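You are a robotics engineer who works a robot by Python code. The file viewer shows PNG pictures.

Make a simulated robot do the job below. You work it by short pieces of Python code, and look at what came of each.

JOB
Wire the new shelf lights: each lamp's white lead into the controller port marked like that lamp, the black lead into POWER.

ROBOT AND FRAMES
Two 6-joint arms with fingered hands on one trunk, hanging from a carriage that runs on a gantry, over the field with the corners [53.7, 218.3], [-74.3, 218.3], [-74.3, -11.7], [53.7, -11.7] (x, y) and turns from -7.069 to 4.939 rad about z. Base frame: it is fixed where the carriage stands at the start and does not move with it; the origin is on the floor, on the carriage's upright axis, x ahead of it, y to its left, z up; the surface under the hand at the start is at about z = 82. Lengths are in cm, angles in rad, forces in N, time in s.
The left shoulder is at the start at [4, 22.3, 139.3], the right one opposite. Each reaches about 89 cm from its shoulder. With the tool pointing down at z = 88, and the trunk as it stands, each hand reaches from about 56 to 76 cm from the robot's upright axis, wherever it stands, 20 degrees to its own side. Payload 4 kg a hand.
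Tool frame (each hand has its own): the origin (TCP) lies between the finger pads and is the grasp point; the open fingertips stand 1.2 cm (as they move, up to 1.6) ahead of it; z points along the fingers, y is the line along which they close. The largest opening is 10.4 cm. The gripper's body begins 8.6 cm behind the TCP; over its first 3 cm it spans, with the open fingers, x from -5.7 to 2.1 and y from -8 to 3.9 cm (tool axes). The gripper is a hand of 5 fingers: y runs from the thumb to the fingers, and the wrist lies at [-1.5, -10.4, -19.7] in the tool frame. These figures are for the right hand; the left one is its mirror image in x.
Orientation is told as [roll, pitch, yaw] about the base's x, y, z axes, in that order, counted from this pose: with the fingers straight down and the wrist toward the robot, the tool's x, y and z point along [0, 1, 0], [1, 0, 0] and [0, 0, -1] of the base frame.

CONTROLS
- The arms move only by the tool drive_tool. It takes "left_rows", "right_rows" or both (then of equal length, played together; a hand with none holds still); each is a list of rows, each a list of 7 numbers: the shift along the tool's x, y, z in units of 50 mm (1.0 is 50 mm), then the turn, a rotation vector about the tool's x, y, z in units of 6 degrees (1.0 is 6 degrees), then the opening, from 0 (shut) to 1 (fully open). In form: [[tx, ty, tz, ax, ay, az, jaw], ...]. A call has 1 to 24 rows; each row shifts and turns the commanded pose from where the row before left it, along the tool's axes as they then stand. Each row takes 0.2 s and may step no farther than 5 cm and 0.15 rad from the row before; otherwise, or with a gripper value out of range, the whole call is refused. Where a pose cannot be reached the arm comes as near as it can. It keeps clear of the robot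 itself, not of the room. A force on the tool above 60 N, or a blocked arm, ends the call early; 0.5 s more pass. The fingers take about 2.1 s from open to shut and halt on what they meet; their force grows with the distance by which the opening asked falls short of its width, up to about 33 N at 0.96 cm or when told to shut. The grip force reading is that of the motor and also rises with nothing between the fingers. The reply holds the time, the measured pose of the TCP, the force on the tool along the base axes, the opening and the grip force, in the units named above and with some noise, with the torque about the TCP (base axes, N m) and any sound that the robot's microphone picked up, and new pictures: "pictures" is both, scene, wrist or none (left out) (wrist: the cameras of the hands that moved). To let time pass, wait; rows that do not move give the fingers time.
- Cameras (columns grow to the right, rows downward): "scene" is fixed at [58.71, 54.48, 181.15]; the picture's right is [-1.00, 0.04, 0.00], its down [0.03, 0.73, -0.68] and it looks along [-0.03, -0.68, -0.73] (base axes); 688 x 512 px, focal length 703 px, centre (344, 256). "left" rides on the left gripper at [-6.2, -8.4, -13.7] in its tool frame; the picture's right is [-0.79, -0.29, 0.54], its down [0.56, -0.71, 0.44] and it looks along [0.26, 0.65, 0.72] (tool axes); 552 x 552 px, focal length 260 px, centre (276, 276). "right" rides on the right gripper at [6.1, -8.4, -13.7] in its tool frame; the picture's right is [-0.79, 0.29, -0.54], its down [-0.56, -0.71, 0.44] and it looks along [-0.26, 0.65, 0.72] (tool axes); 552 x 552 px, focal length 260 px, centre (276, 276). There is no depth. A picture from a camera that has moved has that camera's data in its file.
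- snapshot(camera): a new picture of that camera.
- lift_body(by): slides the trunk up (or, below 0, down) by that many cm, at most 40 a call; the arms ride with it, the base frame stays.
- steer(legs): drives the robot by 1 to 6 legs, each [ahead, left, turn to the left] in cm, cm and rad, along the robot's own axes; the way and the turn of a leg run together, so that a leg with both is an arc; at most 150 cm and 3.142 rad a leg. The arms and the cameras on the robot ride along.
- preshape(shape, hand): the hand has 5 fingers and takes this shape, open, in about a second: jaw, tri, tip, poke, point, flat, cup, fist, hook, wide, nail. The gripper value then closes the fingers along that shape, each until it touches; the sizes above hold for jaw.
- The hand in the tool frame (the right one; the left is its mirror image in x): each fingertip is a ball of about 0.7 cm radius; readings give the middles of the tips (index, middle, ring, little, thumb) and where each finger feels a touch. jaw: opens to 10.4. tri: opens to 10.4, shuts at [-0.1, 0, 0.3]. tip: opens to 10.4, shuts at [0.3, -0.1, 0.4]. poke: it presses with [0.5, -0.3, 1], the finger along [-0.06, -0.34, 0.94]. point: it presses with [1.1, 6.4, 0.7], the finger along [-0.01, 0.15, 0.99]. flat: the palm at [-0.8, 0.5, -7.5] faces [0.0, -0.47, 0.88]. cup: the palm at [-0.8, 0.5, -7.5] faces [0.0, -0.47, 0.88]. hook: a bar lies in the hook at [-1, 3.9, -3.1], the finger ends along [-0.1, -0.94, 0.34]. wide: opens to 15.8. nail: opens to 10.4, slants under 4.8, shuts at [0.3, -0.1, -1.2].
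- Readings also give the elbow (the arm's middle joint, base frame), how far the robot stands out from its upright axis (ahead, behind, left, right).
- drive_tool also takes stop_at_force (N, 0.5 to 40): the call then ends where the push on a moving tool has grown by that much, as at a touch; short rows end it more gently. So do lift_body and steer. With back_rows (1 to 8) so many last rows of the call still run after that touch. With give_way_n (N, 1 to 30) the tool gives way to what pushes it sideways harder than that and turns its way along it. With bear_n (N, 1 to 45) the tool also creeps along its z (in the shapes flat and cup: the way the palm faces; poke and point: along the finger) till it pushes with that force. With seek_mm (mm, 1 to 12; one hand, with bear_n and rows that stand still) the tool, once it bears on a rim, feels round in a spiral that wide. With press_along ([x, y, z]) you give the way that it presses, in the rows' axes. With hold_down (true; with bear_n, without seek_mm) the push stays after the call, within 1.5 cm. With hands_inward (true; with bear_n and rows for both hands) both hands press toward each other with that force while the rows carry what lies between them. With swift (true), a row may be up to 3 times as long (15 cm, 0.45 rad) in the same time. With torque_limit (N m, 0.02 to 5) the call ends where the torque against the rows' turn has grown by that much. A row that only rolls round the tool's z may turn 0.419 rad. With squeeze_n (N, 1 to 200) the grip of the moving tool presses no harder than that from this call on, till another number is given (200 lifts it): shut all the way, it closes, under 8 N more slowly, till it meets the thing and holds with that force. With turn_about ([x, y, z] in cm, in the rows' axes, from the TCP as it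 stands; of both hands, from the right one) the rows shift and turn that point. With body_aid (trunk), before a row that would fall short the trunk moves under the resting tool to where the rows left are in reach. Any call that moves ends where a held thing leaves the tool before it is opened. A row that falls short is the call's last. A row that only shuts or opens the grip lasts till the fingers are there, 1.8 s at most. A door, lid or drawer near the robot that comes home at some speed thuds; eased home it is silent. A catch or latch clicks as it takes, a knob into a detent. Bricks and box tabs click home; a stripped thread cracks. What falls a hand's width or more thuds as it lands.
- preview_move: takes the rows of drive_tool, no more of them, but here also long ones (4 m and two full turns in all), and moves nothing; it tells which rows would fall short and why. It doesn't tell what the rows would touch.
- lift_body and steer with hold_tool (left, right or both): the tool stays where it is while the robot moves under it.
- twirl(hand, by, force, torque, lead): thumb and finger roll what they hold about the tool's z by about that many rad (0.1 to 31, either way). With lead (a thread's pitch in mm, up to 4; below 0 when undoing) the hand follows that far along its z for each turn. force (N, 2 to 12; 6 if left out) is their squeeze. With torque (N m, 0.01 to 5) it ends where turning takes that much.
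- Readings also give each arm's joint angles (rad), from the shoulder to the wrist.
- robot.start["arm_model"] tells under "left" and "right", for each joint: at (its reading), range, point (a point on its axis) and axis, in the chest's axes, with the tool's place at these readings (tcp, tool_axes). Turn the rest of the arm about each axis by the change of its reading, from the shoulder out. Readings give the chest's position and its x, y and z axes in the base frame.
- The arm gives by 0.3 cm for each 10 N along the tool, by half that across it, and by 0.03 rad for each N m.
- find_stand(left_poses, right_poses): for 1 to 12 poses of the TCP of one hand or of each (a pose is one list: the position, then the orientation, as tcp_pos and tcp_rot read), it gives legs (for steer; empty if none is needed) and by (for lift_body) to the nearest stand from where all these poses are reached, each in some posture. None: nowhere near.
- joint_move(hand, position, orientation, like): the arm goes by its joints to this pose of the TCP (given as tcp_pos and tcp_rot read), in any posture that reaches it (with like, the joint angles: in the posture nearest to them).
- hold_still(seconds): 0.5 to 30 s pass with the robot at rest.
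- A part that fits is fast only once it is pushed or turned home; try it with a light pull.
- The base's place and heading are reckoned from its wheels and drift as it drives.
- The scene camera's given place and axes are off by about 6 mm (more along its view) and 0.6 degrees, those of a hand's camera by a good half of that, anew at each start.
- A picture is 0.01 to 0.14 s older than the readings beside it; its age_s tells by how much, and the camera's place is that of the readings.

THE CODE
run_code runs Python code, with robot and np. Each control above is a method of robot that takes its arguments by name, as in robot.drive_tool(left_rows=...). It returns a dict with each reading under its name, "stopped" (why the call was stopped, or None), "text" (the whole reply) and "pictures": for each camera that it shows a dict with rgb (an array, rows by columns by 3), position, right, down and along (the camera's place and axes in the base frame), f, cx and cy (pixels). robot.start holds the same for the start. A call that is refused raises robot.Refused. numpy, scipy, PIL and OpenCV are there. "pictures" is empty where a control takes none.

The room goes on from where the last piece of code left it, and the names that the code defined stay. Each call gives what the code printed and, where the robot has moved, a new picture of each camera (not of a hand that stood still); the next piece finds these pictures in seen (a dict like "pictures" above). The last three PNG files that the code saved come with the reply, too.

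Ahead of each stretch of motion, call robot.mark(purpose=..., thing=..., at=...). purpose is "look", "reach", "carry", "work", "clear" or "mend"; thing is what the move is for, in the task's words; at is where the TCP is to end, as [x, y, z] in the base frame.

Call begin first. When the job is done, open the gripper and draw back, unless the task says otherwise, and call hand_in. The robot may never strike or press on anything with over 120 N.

Request:
begin()

```text
The code runs in /workdir/runs/start0.
t: 0.0
left_tcp_pos: [59.08, 42.49, 108.57]
left_tcp_rot: [0.0, 0.0, 0.0]
left_ft_force: [0.3, -0.8, -0.8]
left_moment: [0.0, 0.01, 0.02]
left_finger_gap: 10.35
left_finger_force: 0.2
left_shape: jaw
left_fingertips: [[-1.18, 5.76, 0.33], [0.92, 5.85, 0.42], [3.07, 5.84, 0.04], [5.45, 5.5, -1.78], [0.01, -5.89, 0.2]]
left_joint angles: [0.489, 0.464, 0.0, 1.667, 0.461, -1.499, 0.044]
left_elbow: [21.2, 37.96, 113.56]
right_tcp_pos: [44.0, -44.26, 104.8]
right_tcp_rot: [-0.001, -0.002, -0.001]
right_ft_force: [-0.4, -0.4, 0.3]
right_moment: [-0.04, 0.0, 0.03]
right_finger_gap: 10.36
right_finger_force: 0.1
right_shape: jaw
right_fingertips: [[1.09, 5.82, 0.28], [-1.04, 5.96, 0.42], [-3.05, 5.92, -0.04], [-5.51, 5.47, -1.8], [0.02, -5.82, 0.2]]
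right_joint angles: [-0.319, 1.171, 0.0, 2.147, 0.691, -0.965, 0.656]
right_elbow: [2.93, -53.98, 125.73]
trunk travel left (down, up): [-64.6, 15.4]
robot x, y, heading: [-0.13, -0.06, 0.004]
stands out: [66.8, 9.4, 48.7, 61.9]
chest position: [0.06, 0.01, 139.37]
chest axes: [[1.0, 0.0, 0.0], [0.0, 1.0, 0.0], [0.0, 0.0, 1.0]]
at 0 s; pictures: scene, right, left
```

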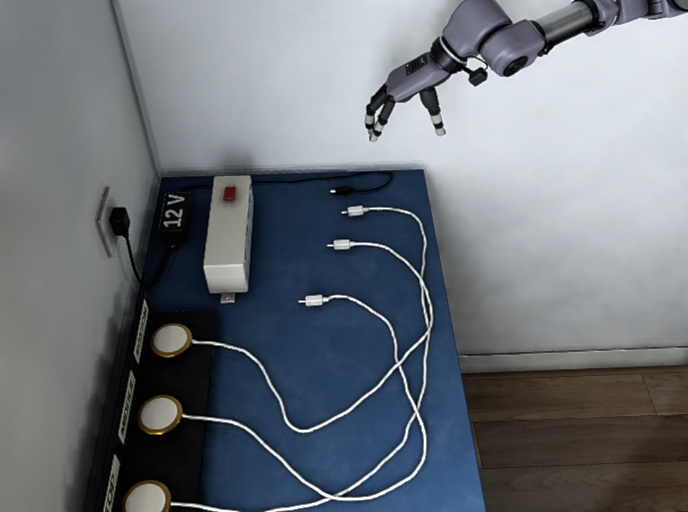

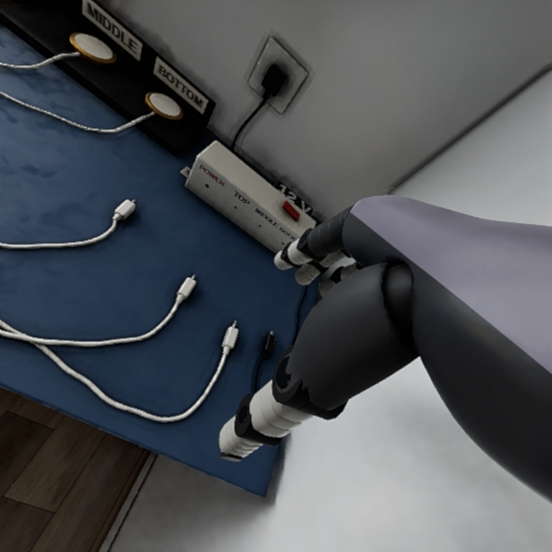

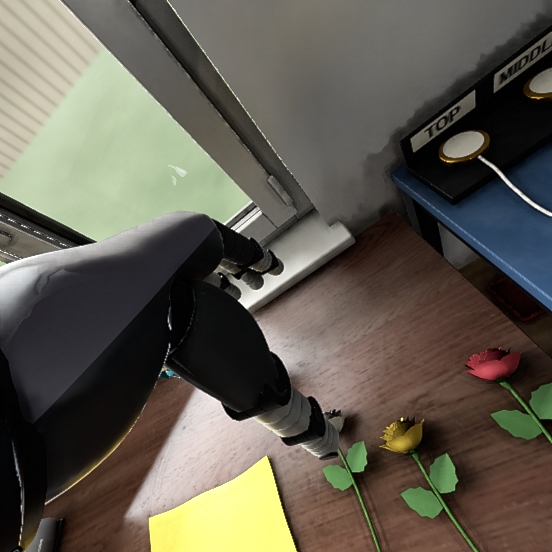

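```python
from PIL import Image
import json
S=robot.start
print(S.keys())
print(S['arm_model'])
for k,p in S['pictures'].items():
    print(k,{a:b for a,b in p.items() if a!='rgb'})
def crop(p,box,s,name):
    im=Image.fromarray(np.asarray(p['rgb']).astype(np.uint8)).crop(box)
    im=im.resize((int(im.width*s),int(im.height*s)),Image.BICUBIC); im.save(name)
crop(S['pictures']['scene'],(90,150,490,512),3,'a.png')
crop(S['pictures']['right'],(100,100,380,420),4,'b.png')
```

```text
dict_keys(['stopped', 'text', 't', 'left_tcp_pos', 'left_tcp_rot', 'left_ft_force', 'left_moment', 'left_finger_gap', 'left_finger_force', 'left_shape', 'left_fingertips', 'left_joint angles', 'left_elbow', 'right_tcp_pos', 'right_tcp_rot', 'right_ft_force', 'right_moment', 'right_finger_gap', 'right_finger_force', 'right_shape', 'right_fingertips', 'right_joint angles', 'right_elbow', 'trunk travel left (down, up)', 'robot x, y, heading', 'stands out', 'chest position', 'chest axes', 'pictures', 'arm_model'])
{'left': {'at': [0.48817, 0.46426, 0.0, 1.66696, 0.46007, -1.49854, 0.04398], 'range': [[-1.15192, 2.96706], [-0.40143, 2.56563], [0.0, 0.0], [0.03491, 2.51327], [-2.86234, 2.86234], [-2.00713, 2.00713], [-3.00197, 3.00197]], 'point': [[4.0, 15.24, 0.0], [4.0, 22.3, 0.0], [8.33, 26.92, -8.15], [21.11, 37.71, -25.75], [30.92, 38.63, -22.63], [48.75, 43.98, -11.07], [52.07, 43.98, -15.46]], 'axis': [[0.0, -1.0, 0.0], [0.8832, 0.0, 0.4691], [0.0, 0.0, 0.0], [0.2101, -0.8941, -0.3955], [-0.8388, 0.043, -0.5427], [-0.0348, -0.9991, -0.0253], [-0.6025, 0.0008, 0.7981]], 'slides': [False, False, False, False, False, False, False], 'tcp': [59.21, 42.46, -30.79], 'tool_axes': [[-0.0003, 1.0, -0.0011], [1.0, 0.0003, 0.0008], [0.0008, -0.0011, -1.0]]}, 'right': {'at': [-0.32027, 1.17094, 0.0, 2.14728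, 0.6908, -0.96552, 0.65642], 'range': [[-1.15192, 2.96706], [-0.40143, 2.56563], [0.0, 0.0], [0.03491, 2.51327], [-2.86234, 2.86234], [-2.00713, 2.00713], [-3.00197, 3.00197]], 'point': [[4.0, -15.23, 0.0], [4.0, -22.3, 0.0], [2.74, -31.81, -3.81], [2.66, -54.0, -13.67], [12.44, -51.37, -15.74], [33.6, -45.78, -14.76], [36.91, -45.78, -19.15]], 'axis': [[0.0, -1.0, 0.0], [-0.9492, 0.0, 0.3148], [0.0, 0.0, 0.0], [0.2899, -0.3893, 0.8743], [0.8625, 0.5021, -0.0625], [0.4877, -0.7921, 0.3672], [0.6017, 0.0002, -0.7987]], 'slides': [False, False, False, False, False, False, False], 'tcp': [44.05, -44.28, -34.48], 'tool_axes': [[-0.0003, 1.0, 0.0001], [1.0, 0.0003, -0.0001], [-0.0001, 0.0001, -1.0]]}}
scene {'position': array([ 58.71,  54.48, 181.15]), 'right': array([-0.9991,  0.0418,  0.    ]), 'down': array([ 0.0307,  0.7325, -0.6801]), 'along': array([-0.0284, -0.6795, -0.7331]), 'f': 703.4, 'cx': 344.0, 'cy': 256.0, 'age_s': 0.118}
right {'position': array([ 35.51, -38.2 , 118.42]), 'right': array([ 0.2888, -0.7892,  0.542 ]), 'down': array([-0.7048, -0.5584, -0.4376]), 'along': array([ 0.648 , -0.2556, -0.7175]), 'f': 259.9, 'cx': 276.0, 'cy': 276.0, 'age_s': 0.052}
left {'position': array([ 50.92,  36.48, 122.12]), 'right': array([-0.288 , -0.7884, -0.5437]), 'down': array([-0.7049,  0.5589, -0.4367]), 'along': array([ 0.6481,  0.2575, -0.7167]), 'f': 259.9, 'cx': 276.0, 'cy': 276.0, 'age_s': 0.021}
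at 0 s; pictures: a.png, b.png
```

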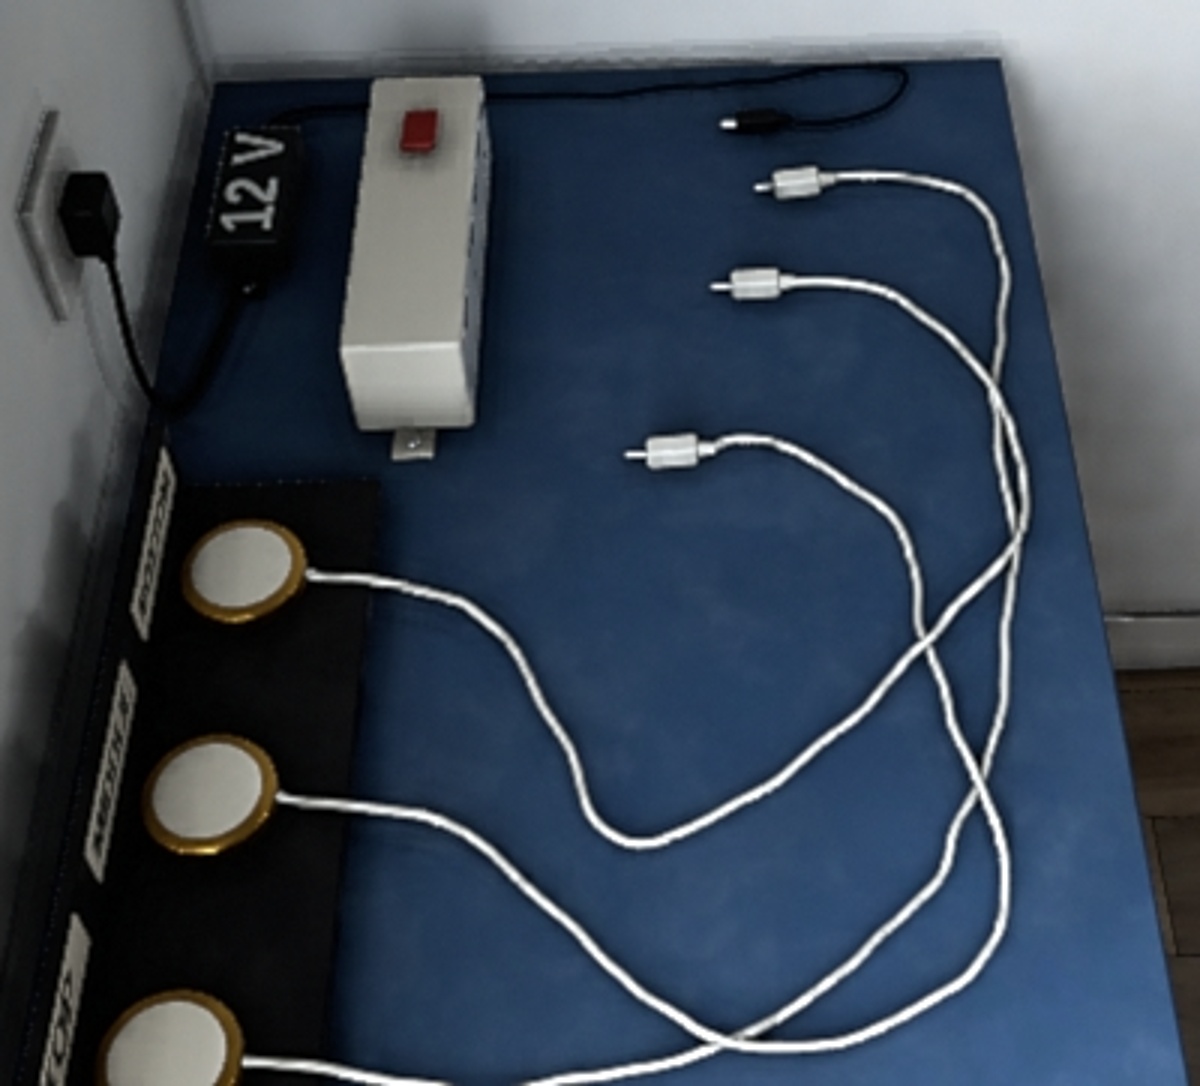

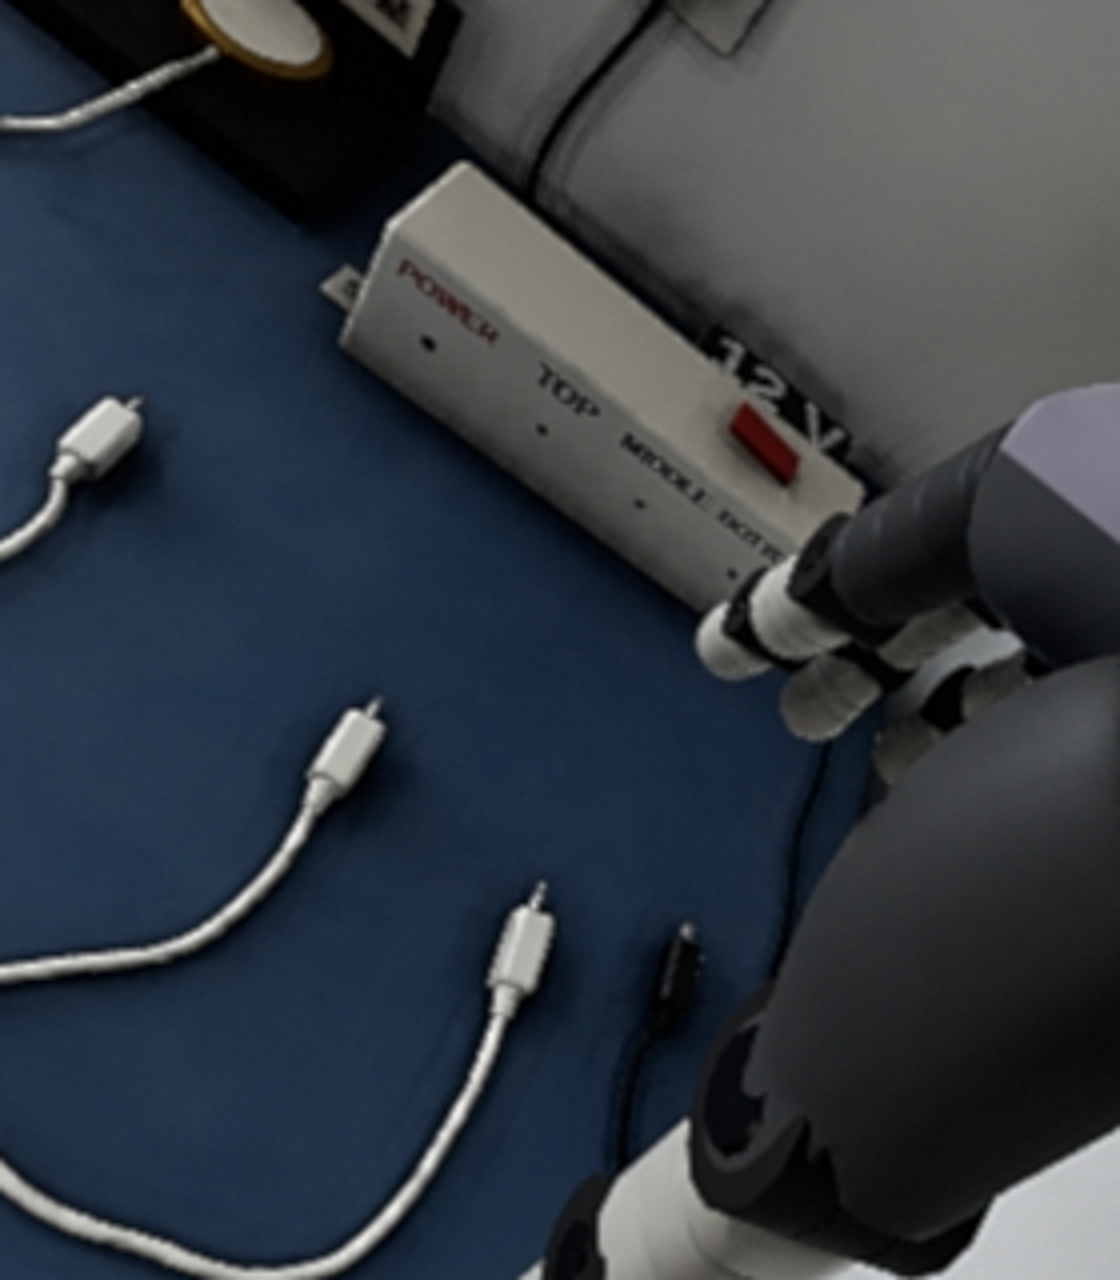

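```python
def snap(cam,n=4):
    ims=[];ps=[]
    for i in range(n):
        r=robot.snapshot(camera=cam); p=r['pictures'][cam]; ims.append(np.asarray(p['rgb']).astype(float)); ps.append(p)
    q=dict(ps[-1]); q['rgb']=np.mean(ims,0)
    for k in ['position','right','down','along']: q[k]=np.mean([p[k] for p in ps],0)
    return q
sc0=snap('scene',6); r0=snap('right',6); l0=snap('left',2)
crop(sc0,(380,230,460,450),6,'a.png')
crop(r0,(0,200,200,450),5,'b.png')
crop(sc0,(270,440,440,512),6,'c.png')
print(r0['position'], robot.hold_still.__doc__)
```

```text
[ 35.51 -38.2  118.42] None
at 0 s; pictures: a.png, b.png, c.png
```

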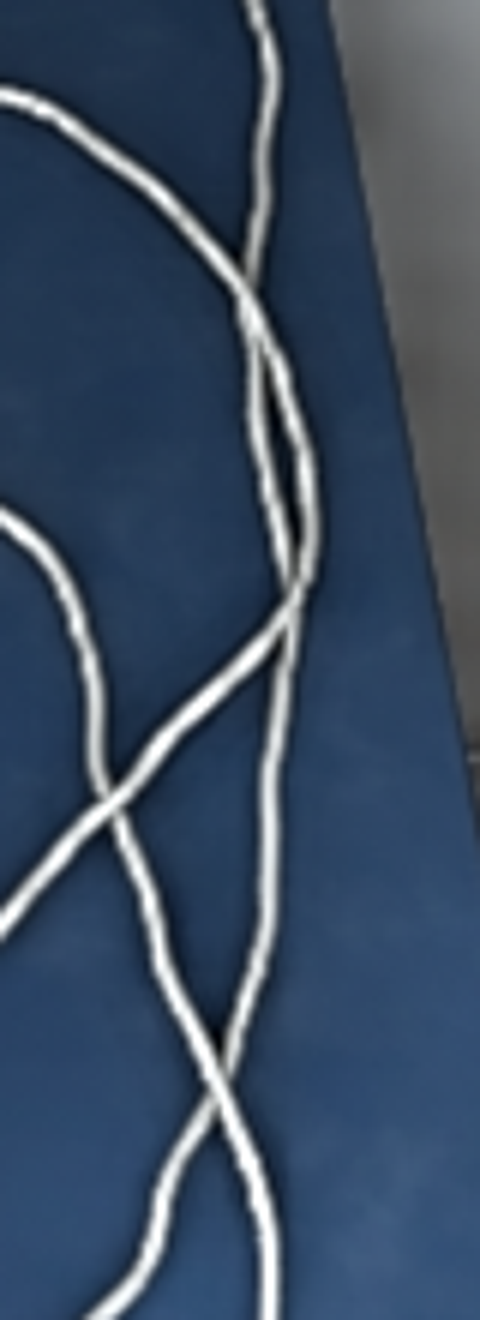

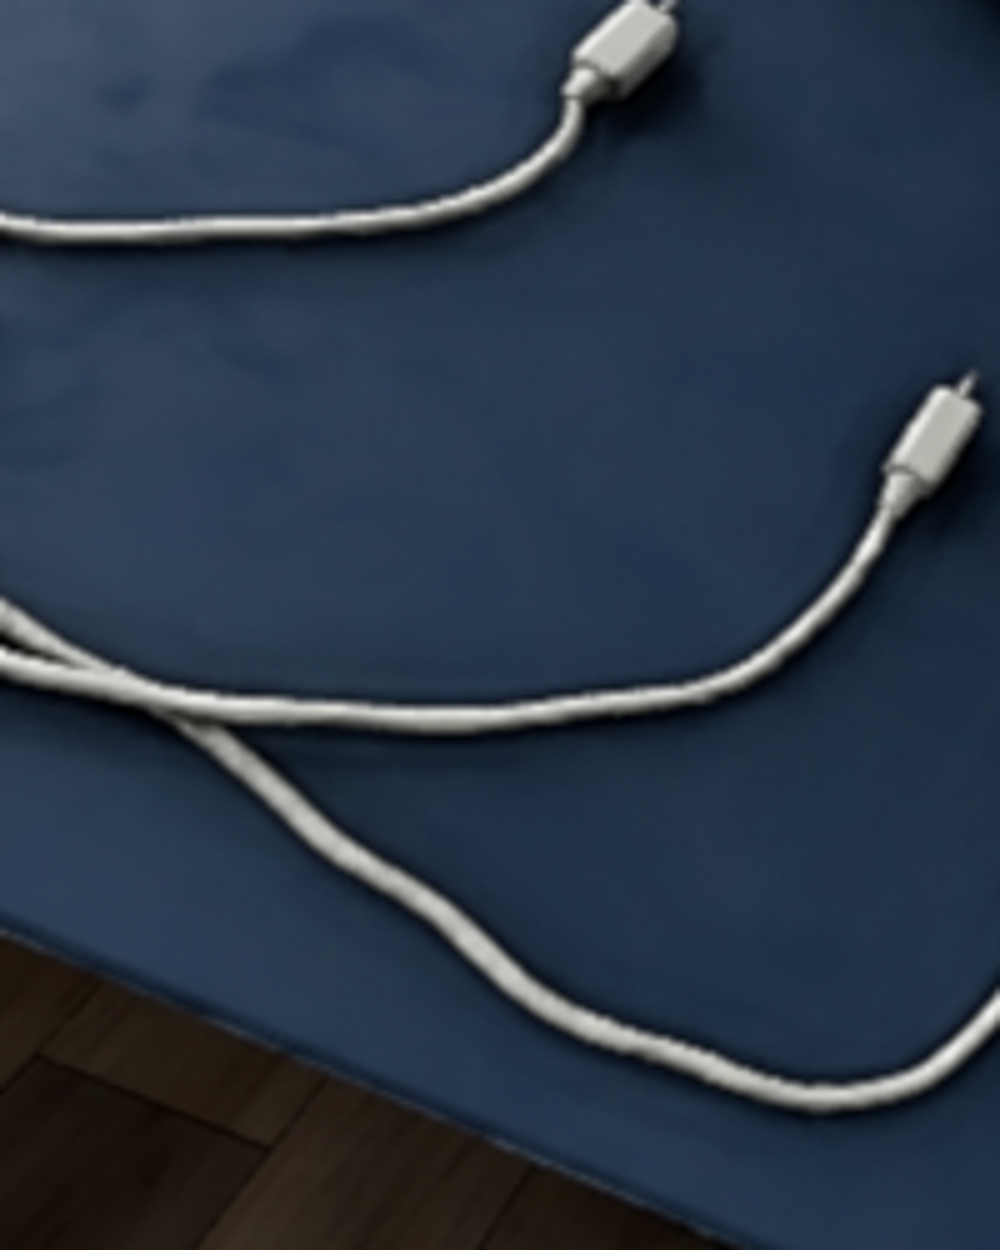

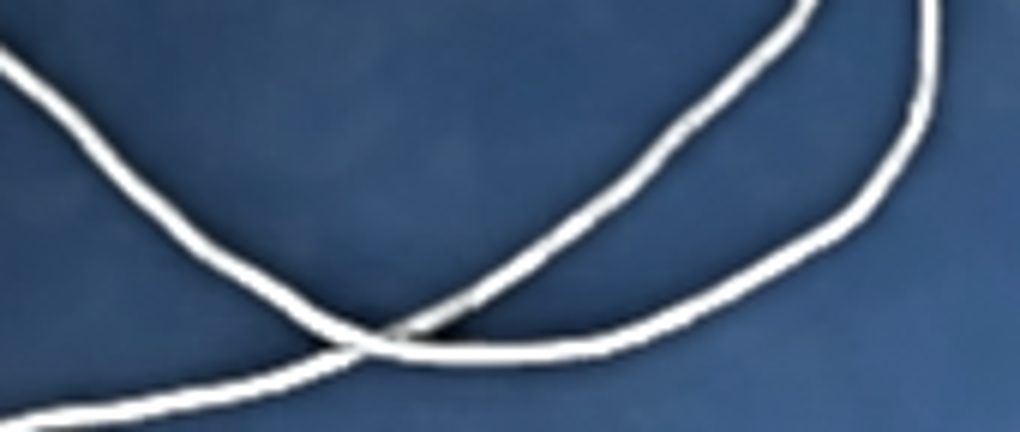

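```python
from PIL import ImageDraw
def ray(p,u,v):
    d=np.array(p['along'])+np.array(p['right'])*(u-p['cx'])/p['f']+np.array(p['down'])*(v-p['cy'])/p['f']
    return np.array(p['position'],float),d/np.linalg.norm(d)
def hit(p,u,v,val,ax=2):
    o,d=ray(p,u,v); return o+d*(val-o[ax])/d[ax]
def proj(p,X):
    d=np.array(X,float)-p['position']; z=d@p['along']
    return np.array([p['cx']+p['f']*(d@p['right'])/z,p['cy']+p['f']*(d@p['down'])/z])
def tri(obs):
    A=np.zeros((3,3));b=np.zeros(3);rs=[]
    for p,u,v in obs:
        o,d=ray(p,u,v);M=np.eye(3)-np.outer(d,d);A+=M;b+=M@o;rs.append((o,M))
    X=np.linalg.solve(A,b)
    return X,[round(float(np.linalg.norm(M@(X-o))),2) for o,M in rs]
def gcrop(p,box,s,name,step=10,gain=1.0,gamma=1.0,pts=None):
    a=np.clip(255*(np.clip(np.asarray(p['rgb']).astype(float)*gain/255,0,1))**gamma,0,255).astype(np.uint8)
    im=Image.fromarray(a).crop(box); im=im.resize((int(im.width*s),int(im.height*s)),Image.BICUBIC)
    d=ImageDraw.Draw(im)
    for u in range((box[0]//step+1)*step,box[2],step):
        x=(u-box[0])*s; d.line([(x,0),(x,8)],fill=(255,255,0)); d.text((x+2,8),str(u),fill=(255,255,0))
    for v in range((box[1]//step+1)*step,box[3],step):
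        y=(v-box[1])*s; d.line([(0,y),(8,y)],fill=(255,255,0)); d.text((10,y-4),str(v),fill=(255,255,0))
    if pts is not None:
        for q in pts:
            x=(q[0]-box[0])*s;y=(q[1]-box[1])*s
            d.line([(x-5,y),(x+5,y)],fill=(255,0,0));d.line([(x,y-5),(x,y+5)],fill=(255,0,0))
    im.save(name)
gcrop(sc0,(280,170,400,320),8,'a.png',gamma=0.8)
gcrop(sc0,(190,165,270,315),8,'b.png',gamma=0.8)
gcrop(r0,(170,130,330,270),8,'c.png',gamma=0.7)
```

```text
at 0 s; pictures: a.png, b.png, c.png
```

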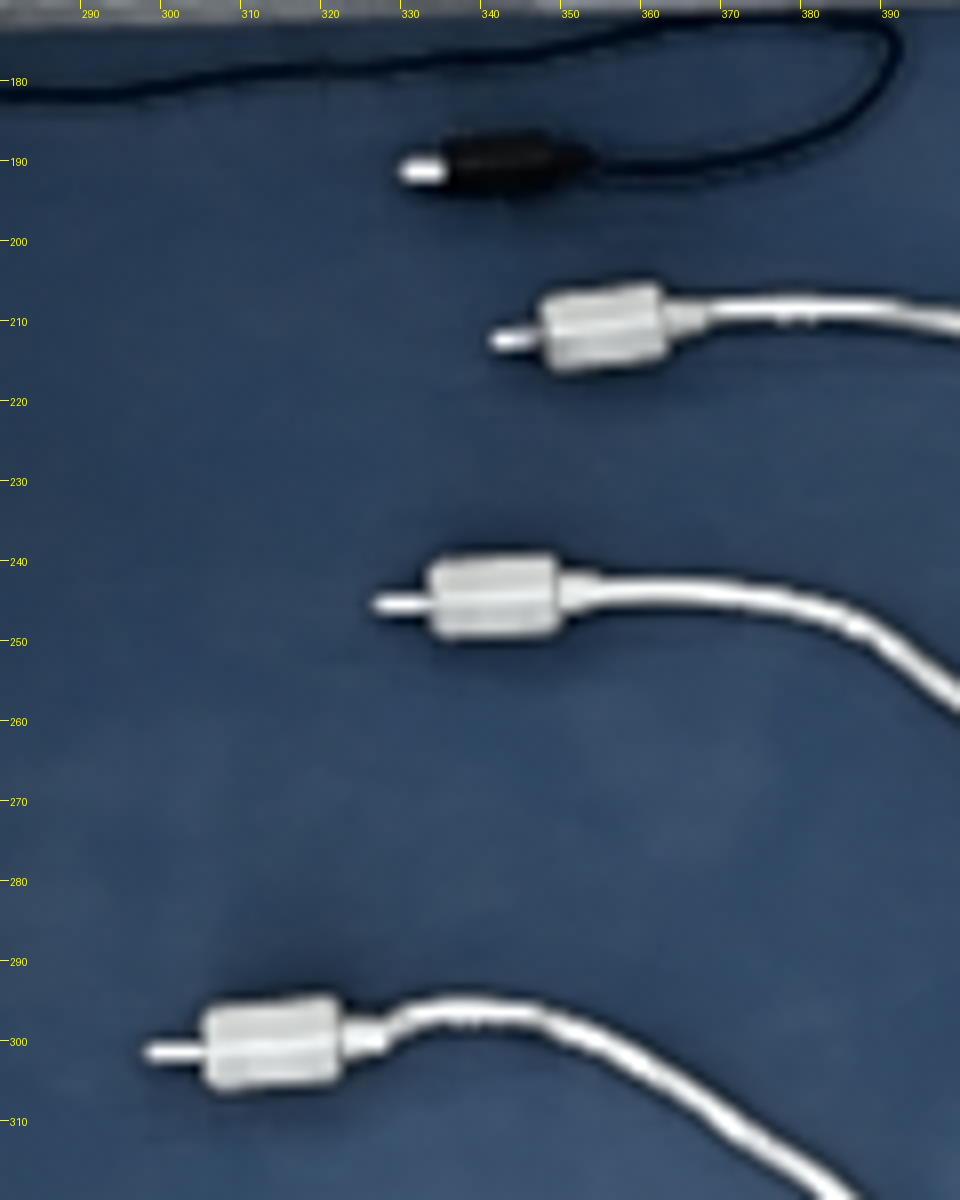

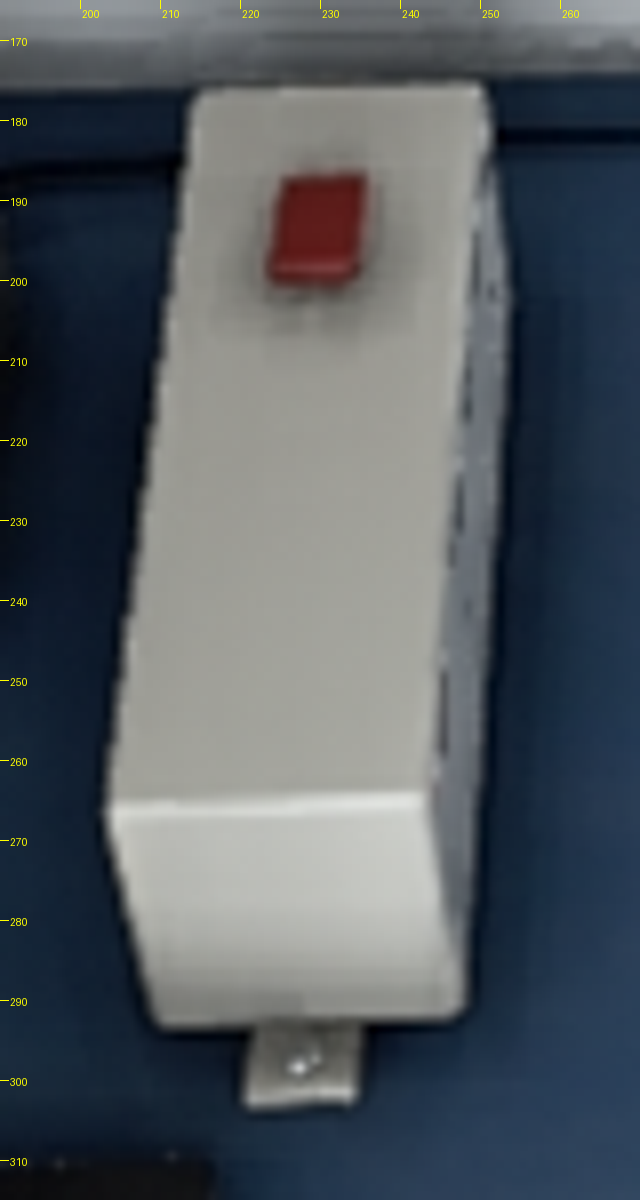

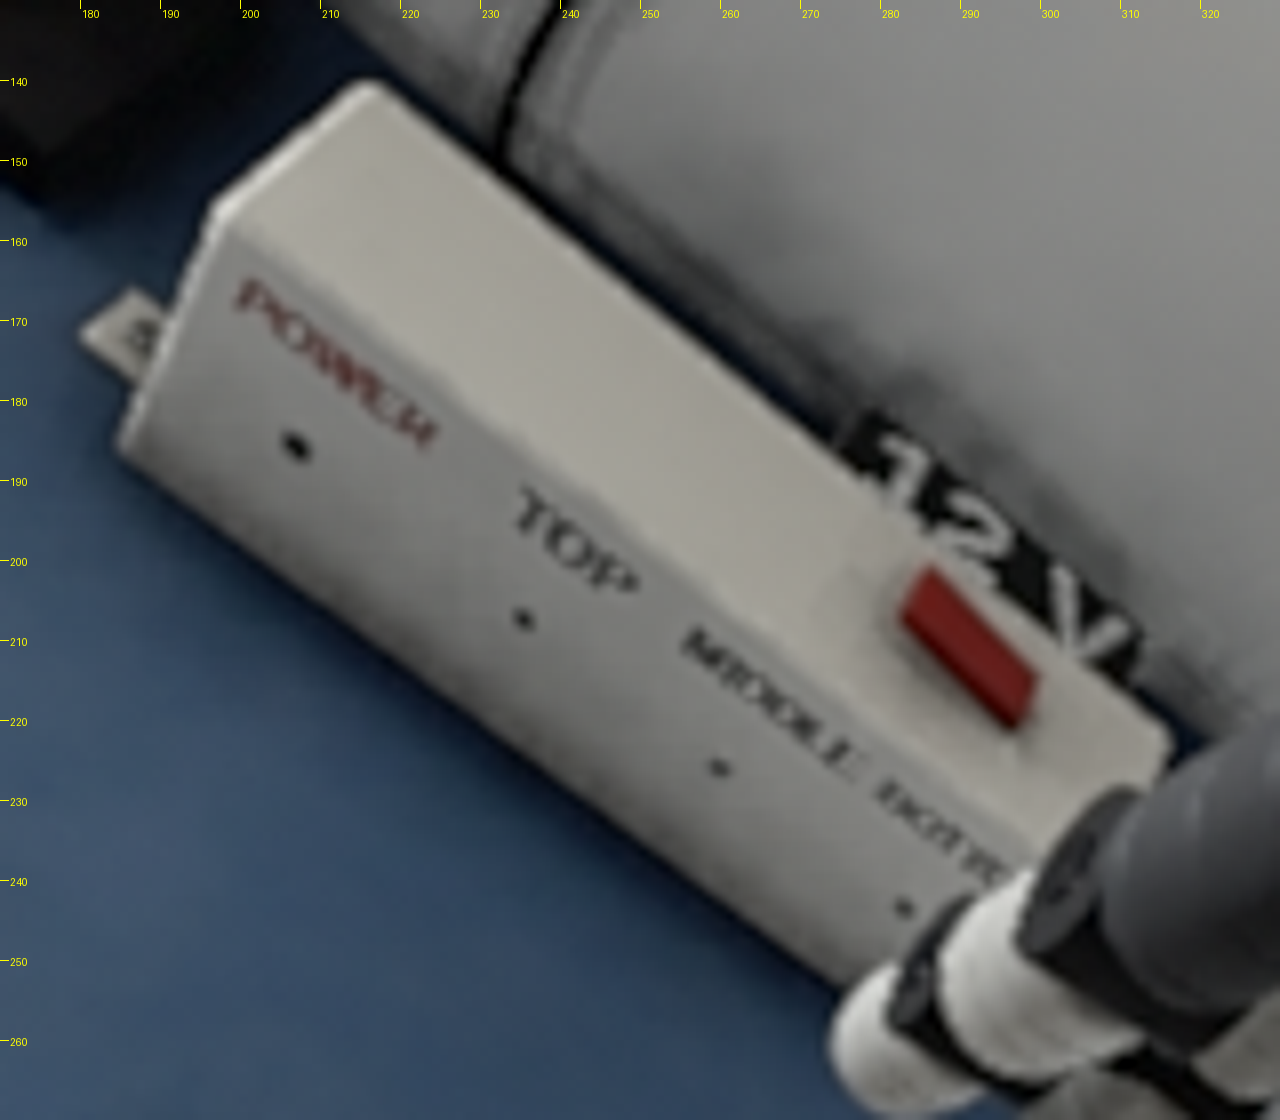

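```python
gcrop(r0,(160,260,300,380),8,'a.png',gamma=0.6)
gcrop(r0,(100,185,150,235),12,'b.png',gamma=0.8)
```

```text
at 0 s; pictures: a.png, b.png
```

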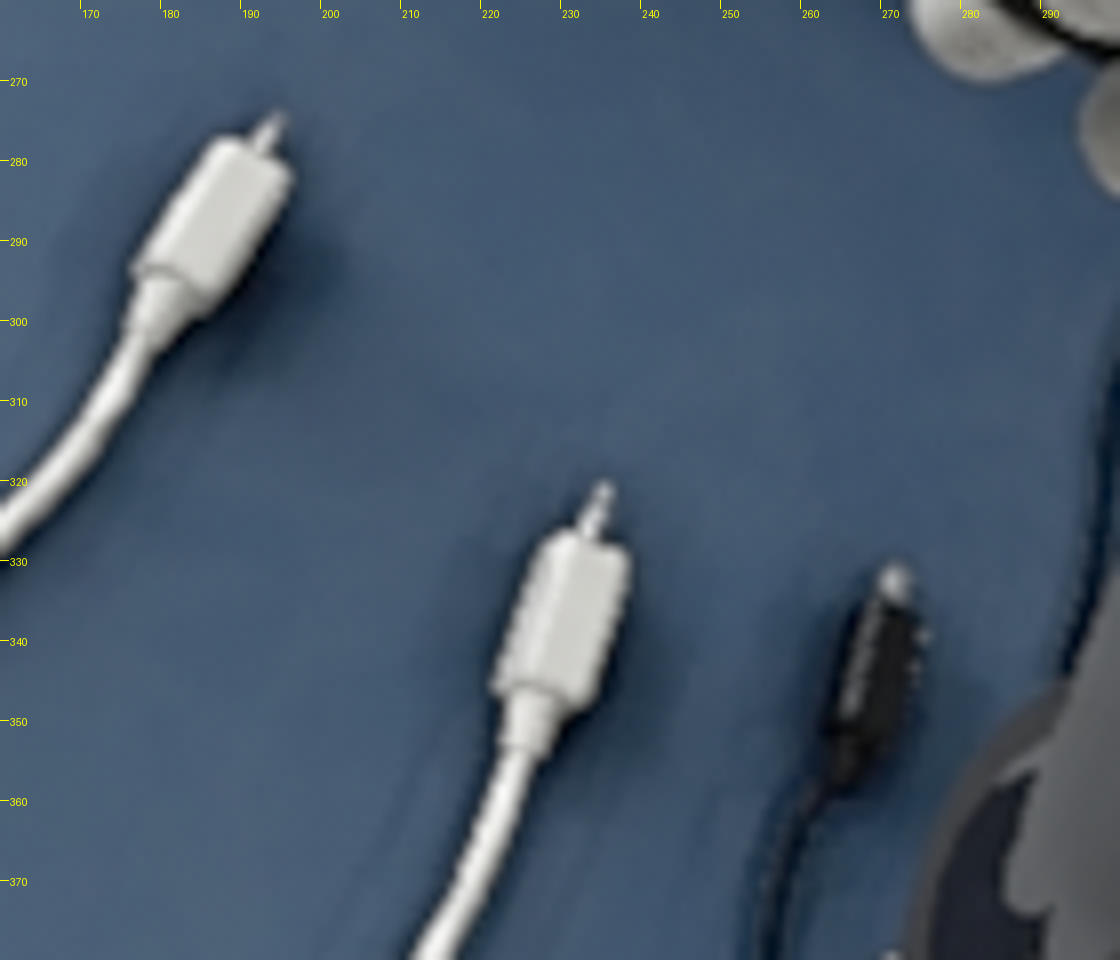

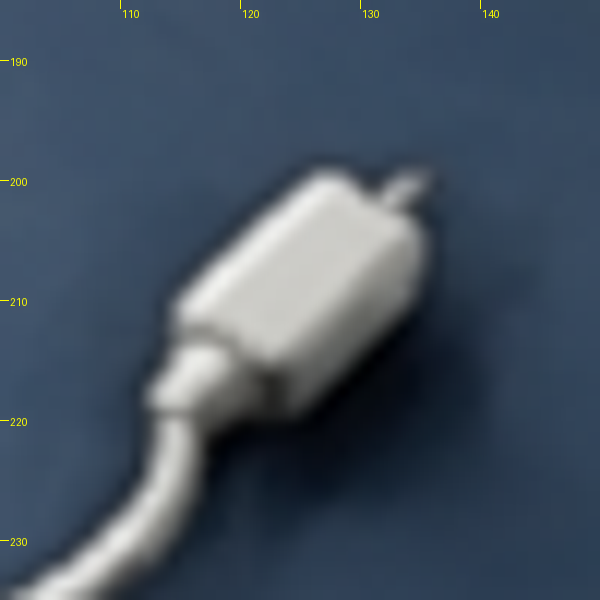

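```python
np.set_printoptions(precision=2,suppress=True)
F={'tipB':((326.5,245.4),(195,274)),'tipT':((341,212.6),(235.8,320)),'tipK':((330,191.3),(272.3,331)),'tipM':((298,301.4),(135.8,199.3)),
'bootB':((355,243.8),(177.8,302.5)),'bootT':((368.5,209.2),(225.3,354)),'bootM':((328.3,299.5),(114.7,219.3)),'bootK':((354.5,190.2),(265,358)),
'c_topfrontL':((243.3,264.3),(196.8,156.5)),'c_topbackL':((203,265.5),(216,139.5)),'c_botfrontL':((248.3,292.3),(184.5,186)),'c_topbackR':((214,176),(317,222)),
'tab':((234.6,302.5),(180,171.5)),'tab2':((220.3,303.3),(186.6,166))}
for k,(a,b) in F.items():
    print(k,*tri([(sc0,*a),(r0,*b)]))
print('table corners',[hit(sc0,*q,82) for q in [(162,178),(424,170),(484,511)]], hit(r0,265,497,82))
print('front top R',hit(sc0,250.5,175.5,88),hit(sc0,243.3,264.3,88))
for q in [(207,185.7),(235.5,207.3),(260,226),(283,243.5)]:
    print([hit(r0,*q,x,0) for x in (73,74)])
```

```text
tipB [ 57.97 -38.55  83.65] [0.27, 0.27]
tipT [ 54.88 -47.37  83.8 ] [0.24, 0.24]
tipK [ 56.87 -53.89  83.61] [0.32, 0.32]
tipM [ 63.42 -25.04  83.62] [0.22, 0.22]
bootB [ 52.52 -38.82  83.65] [0.22, 0.22]
bootT [ 49.37 -48.01  84.  ] [0.17, 0.17]
bootM [ 58.13 -25.32  83.7 ] [0.06, 0.06]
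bootK [ 51.91 -53.99  83.84] [0.14, 0.14]
c_topfrontL [ 72.61 -28.28  90.15] [0.32, 0.32]
c_topbackL [ 79.61 -28.2   90.29] [0.28, 0.28]
c_botfrontL [ 72.59 -28.14  83.01] [0.08, 0.08]
c_topbackR [ 79.83 -52.23  90.07] [0.21, 0.21]
tab [ 74.91 -25.82  83.07] [0.08, 0.08]
tab2 [ 77.46 -25.79  82.95] [0.12, 0.12]
table corners [array([ 92.89, -61.83,  82.  ]), array([ 36.47, -62.11,  82.  ]), array([36.84, 13.43, 82.  ])] [ 36.7  -61.02  82.  ]
front top R [ 73.05 -54.82  88.  ] [ 73.16 -30.59  88.  ]
[array([ 73.  , -31.41,  85.84]), array([ 74.  , -31.22,  84.97])]
[array([ 73.  , -37.49,  85.82]), array([ 74.  , -37.47,  84.95])]
[array([ 73.  , -43.08,  85.78]), array([ 74.  , -43.21,  84.91])]
[array([ 73.  , -48.63,  85.75]), array([ 74.  , -48.91,  84.88])]
at 0 s; pictures: none, as the robot has not moved
```

```python
from scipy.spatial.transform import Rotation as Ro
from scipy.optimize import least_squares
R0=np.array([[0,1,0],[1,0,0],[0,0,-1.]]).T
def Rm(rpy): return Ro.from_euler('xyz',rpy).as_matrix()@R0
def rpy_of(R): return Ro.from_matrix(R@R0.T).as_euler('xyz')
AM=S['arm_model']
def fk(q,hand='right'):
    m=AM[hand]; R=np.eye(3); t=np.zeros(3); pts=[]
    for i in range(7):
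        p=np.array(m['point'][i]);a=np.array(m['axis'][i]); pts.append(R@p+t)
        if np.linalg.norm(a)<.1: continue
        Ri=Ro.from_rotvec(a/np.linalg.norm(a)*(q[i]-m['at'][i])).as_matrix()
        t=t+R@(p-Ri@p); R=R@Ri
    return R@np.array(m['tcp'])+t, R@np.array(m['tool_axes']).T, pts
def ik(P,R,chest,hd,q0,hand='right'):
    Rc=Ro.from_euler('z',hd).as_matrix(); Pc=Rc.T@(np.array(P)-chest); Rt=Rc.T@R
    idx=[0,1,3,4,5,6]; rg=np.array(AM[hand]['range'])[idx]
    def f(x):
        q=np.zeros(7);q[idx]=x;p,r,_=fk(q,hand)
        return np.r_[p-Pc,30*Ro.from_matrix(r@Rt.T).as_rotvec()]
    s=least_squares(f,np.clip(np.array(q0)[idx],rg[:,0]+1e-3,rg[:,1]-1e-3),bounds=(rg[:,0],rg[:,1]))
    q=np.zeros(7);q[idx]=s.x; pts=[Rc@p+chest for p in fk(q,hand)[2]]
    return q,np.linalg.norm(s.fun),pts
q0=S['right_joint angles']
Rg=Rm([0,0,-np.pi/2]); print(Rg)
targets={'gB':[55,-38.7,83.3],'gM':[60.5,-25.2,83.3],'gT':[52,-47.7,83.3],'gK':[54,-54,83.3],'pB':[71,-48.5,86],'pP':[71,-31.5,86]}
print(robot.find_stand(right_poses=[v+[0,0,-np.pi/2] for v in targets.values()]))
for ch,hd in [([12,0,125],0),([20,0,139.3],0),([20,5,130],0),([16,5,128],-0.2),([20,10,130],-0.3),([24,0,135],0)]:
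    print(ch,hd)
    for k,v in targets.items():
        q,e,pts=ik(v,Rg,np.array(ch),hd,q0); print('  ',k,q,round(e,2),'elbow',pts[3],'wrist',pts[5])
# wall and other table
print(hit(sc0,300,167,82),hit(sc0,462,362,0),hit(sc0,680,353,0),hit(sc0,465,373,0),hit(sc0,680,365,0))
```

```text
[[ 1.  0.  0.]
 [ 0. -1.  0.]
 [ 0.  0. -1.]]
{'stopped': None, 'text': 'legs: [[22.5, 0.0, 0.0]]\nby: -10.0', 'legs': [[22.5, 0.0, 0.0]], 'by': -10.0, 'pictures': {}}
[12, 0, 125] 0
   gB [ 0.17  0.03  0.    1.75 -0.64 -1.85  1.36] 0.0 elbow [ 24.76 -23.45  91.6 ] wrist [ 53.5  -28.25 103.02]
   gM [ 0.32 -0.32  0.    1.48 -0.97 -1.77  1.45] 0.0 elbow [ 29.09 -11.56  94.89] wrist [ 59.   -14.75 103.02]
   gT [ 0.06  0.35  0.    1.83 -0.31 -1.86  1.46] 0.0 elbow [ 20.9  -33.96  92.85] wrist [ 50.5  -37.25 103.02]
   gK [ 0.11  0.5   0.    1.69 -0.15 -1.77  1.49] 0.0 elbow [ 22.24 -38.9   95.35] wrist [ 52.5  -43.55 103.02]
   pB [ 0.69  0.2   0.    1.   -0.48 -1.61  1.4 ] 0.0 elbow [ 39.77 -29.26 100.91] wrist [ 69.5  -38.05 105.72]
   pP [ 0.65 -0.12  0.    1.1  -0.75 -1.74  1.51] 0.0 elbow [ 39.01 -18.11  99.57] wrist [ 69.5  -21.05 105.72]
[20, 0, 139.3] 0
   gB [-0.13  0.03  0.    1.62 -0.62 -1.51  1.62] 0.0 elbow [ 22.66 -23.21 104.79] wrist [ 53.5  -28.25 103.02]
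   gM [ 0.03 -0.3   0.    1.39 -0.95 -1.49  1.7 ] 0.0 elbow [ 28.13 -12.29 106.49] wrist [ 59.   -14.75 103.02]
   gT [-0.22  0.29  0.    1.66 -0.36 -1.47  1.68] 0.0 elbow [ 19.67 -32.17 106.48] wrist [ 50.5  -37.25 103.02]
   gK [-0.16  0.43  0.    1.53 -0.22 -1.4   1.68] 0.0 elbow [ 22.12 -36.75 107.98] wrist [ 52.5  -43.55 103.02]
   pB [ 0.39  0.2   0.    1.03 -0.46 -1.39  1.57] 0.0 elbow [ 39.57 -29.3  109.26] wrist [ 69.5  -38.05 105.72]
   pP [ 0.35 -0.12  0.    1.11 -0.76 -1.52  1.68] 0.0 elbow [ 38.51 -18.08 108.23] wrist [ 69.5  -21.05 105.72]
[20, 5, 130] 0
   gB [-0.12  0.22  0.    1.89 -0.44 -1.76  1.51] 0.0 elbow [ 23.04 -24.72  96.27] wrist [ 53.5  -28.25 103.02]
   gM [ 0.06 -0.23  0.    1.7  -0.88 -1.7   1.44] 0.0 elbow [28.9  -9.59 96.68] wrist [ 59.   -14.75 103.02]
   gT [-0.28  0.59  0.    1.91 -0.07 -1.69  1.72] 0.0 elbow [ 18.93 -36.5  101.73] wrist [ 50.5  -37.25 103.02]
   gK [-0.24  0.74  0.    1.76  0.08 -1.57  1.73] 0.0 elbow [ 20.99 -40.48 104.56] wrist [ 52.5  -43.55 103.02]
   pB [ 0.41  0.34  0.    1.25 -0.33 -1.59  1.42] 0.0 elbow [ 39.7  -28.89 101.49] wrist [ 69.5  -38.05 105.72]
   pP [ 0.37 -0.03  0.    1.39 -0.68 -1.73  1.46] 0.0 elbow [ 39.31 -16.32  99.05] wrist [ 69.5  -21.05 105.72]
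[16, 5, 128] -0.2
   gB [ 0.19 -0.06  0.    1.62 -0.69 -1.65  1.26] 0.0 elbow [ 25.3  -17.47  94.87] wrist [ 53.5  -28.25 103.02]
   gM [ 0.27 -0.4   0.    1.41 -1.03 -1.59  1.39] 0.02 elbow [29.3  -6.73 98.28] wrist [ 59.01 -14.77 103.02]
   gT [ 0.16  0.21  0.    1.65 -0.43 -1.65  1.29] 0.0 elbow [ 22.16 -26.22  95.2 ] wrist [ 50.5  -37.25 103.02]
   gK [ 0.26  0.33  0.    1.47 -0.31 -1.56  1.29] 0.0 elbow [ 24.36 -30.68  97.26] wrist [ 52.5  -43.55 103.02]
   pB [ 0.79  0.07  0.    0.76 -0.58 -1.4   1.38] 0.0 elbow [ 40.89 -25.31 105.87] wrist [ 69.5  -38.05 105.72]
   pP [ 0.64 -0.23  0.    0.98 -0.83 -1.58  1.48] 0.0 elbow [ 39.13 -14.41 103.01] wrist [ 69.5  -21.05 105.72]
[20, 10, 130] -0.3
   gB [ 0.18 -0.02  0.    1.58 -0.63 -1.55  1.22] 0.0 elbow [ 26.12 -14.48  96.68] wrist [ 53.5  -28.25 103.02]
   gM [ 0.21 -0.38  0.    1.44 -0.99 -1.49  1.31] 0.0 elbow [30.28 -3.25 99.37] wrist [ 59.   -14.75 103.02]
   gT [ 0.17  0.23  0.    1.56 -0.38 -1.52  1.23] 0.0 elbow [ 23.23 -22.62  97.52] wrist [ 50.5  -37.25 103.02]
   gK [ 0.3   0.32  0.    1.34 -0.29 -1.42  1.22] 0.0 elbow [ 26.12 -26.68  99.78] wrist [ 52.5  -43.55 103.02]
   pB [ 0.81  0.06  0.    0.64 -0.59 -1.27  1.36] 0.0 elbow [ 42.42 -22.59 108.62] wrist [ 69.5  -38.05 105.72]
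   pP [ 0.6  -0.23  0.    1.   -0.83 -1.49  1.41] 0.0 elbow [ 39.91 -11.28 103.97] wrist [ 69.5  -21.05 105.72]
[24, 0, 135] 0
   gB [-0.24  0.03  0.    1.86 -0.61 -1.61  1.55] 0.0 elbow [ 22.64 -23.45 100.89] wrist [ 53.5  -28.25 103.02]
   gM [-0.09 -0.36  0.    1.64 -1.01 -1.54  1.56] 0.0 elbow [ 28.22 -10.03 102.7 ] wrist [ 59.   -14.75 103.02]
   gT [-0.37  0.38  0.    1.9  -0.29 -1.59  1.71] 0.0 elbow [ 19.12 -34.94 104.1 ] wrist [ 50.5  -37.25 103.02]
   gK [-0.34  0.56  0.    1.79 -0.11 -1.52  1.75] 0.0 elbow [ 21.24 -40.63 106.5 ] wrist [ 52.5  -43.55 103.02]
   pB [ 0.24  0.25  0.    1.37 -0.4  -1.58  1.5 ] 0.0 elbow [ 39.02 -30.8  103.38] wrist [ 69.5  -38.05 105.72]
   pP [ 0.23 -0.15  0.    1.42 -0.79 -1.65  1.54] 0.0 elbow [ 38.68 -17.19 102.54] wrist [ 69.5  -21.05 105.72]
[ 63.34 -64.25  82.  ] [ 17.22 -67.38   0.  ] [-51.14 -67.88   0.  ] [ 16.93 -63.36   0.  ] [-49.5  -63.48   0.  ]
at 0 s; pictures: scene
```

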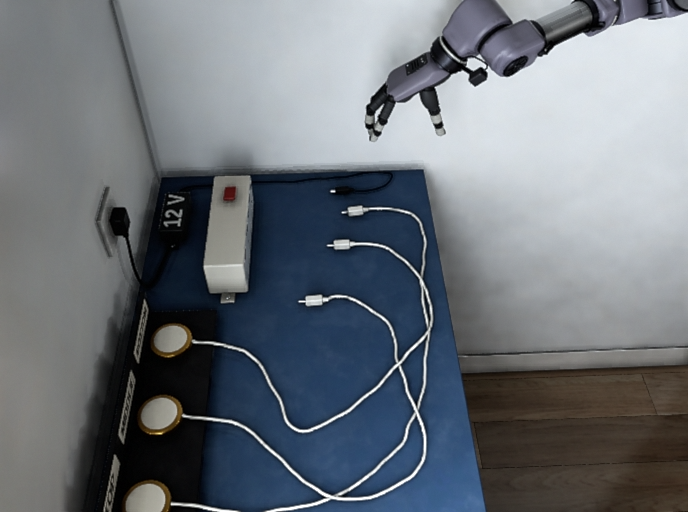

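```python
LOG=[]
def show(r,h='right'):
    global last
    last=r; LOG.append({k:v for k,v in r.items() if k!='pictures'})
    print('\n'.join(l for l in r['text'].split('\n') if not l.startswith('left_') and not l.startswith('chest axes')))
robot.mark(purpose='reach',thing="BOTTOM lamp's white lead",at=[55,-38.7,83.3])
r=robot.steer(legs=[[19,3,0]]); show(r)
r=robot.preshape(shape='tri',hand='right'); show(r)
r1=snap('right',4); sc1=snap('scene',4)
gcrop(r1,(60,130,330,400),4,'a.png',step=20,gamma=0.7)
```

```text
t: 1.8
right_tcp_pos: [63.05, -41.28, 104.96]
right_tcp_rot: [-0.001, -0.002, -0.001]
right_ft_force: [-0.7, 0.8, 0.0]
right_moment: [-0.02, 0.01, -0.02]
right_finger_gap: 10.37
right_finger_force: 0.1
right_shape: jaw
right_fingertips: [[1.09, 5.82, 0.28], [-1.04, 5.96, 0.42], [-3.05, 5.92, -0.04], [-5.51, 5.47, -1.8], [0.02, -5.82, 0.2]]
right_joint angles: [-0.319, 1.171, 0.0, 2.147, 0.691, -0.965, 0.656]
right_elbow: [21.57, -50.96, 125.56]
trunk travel left (down, up): [-64.6, 15.4]
robot x, y, heading: [19.06, 3.1, -0.002]
stands out: [66.8, 9.4, 48.7, 61.9]
chest position: [18.91, 2.89, 139.43]
t: 2.7
right_tcp_pos: [63.08, -41.27, 104.96]
right_tcp_rot: [-0.001, -0.002, -0.001]
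right_ft_force: [0.0, 0.6, 0.3]
right_moment: [-0.02, -0.02, -0.01]
right_finger_gap: 10.38
right_finger_force: 0.0
right_shape: tri
right_fingertips: [[1.09, 5.82, 0.28], [-1.04, 5.96, 0.42], [-2.58, -0.71, -5.28], [-4.23, -0.85, -5.57], [0.02, -5.82, 0.2]]
right_joint angles: [-0.321, 1.171, 0.0, 2.147, 0.689, -0.965, 0.656]
right_elbow: [21.57, -50.96, 125.56]
trunk travel left (down, up): [-64.6, 15.4]
robot x, y, heading: [19.23, 2.51, -0.002]
stands out: [66.8, 9.4, 48.7, 61.9]
chest position: [18.96, 2.89, 139.43]
at 3 s; pictures: scene, right, left, a.png
```

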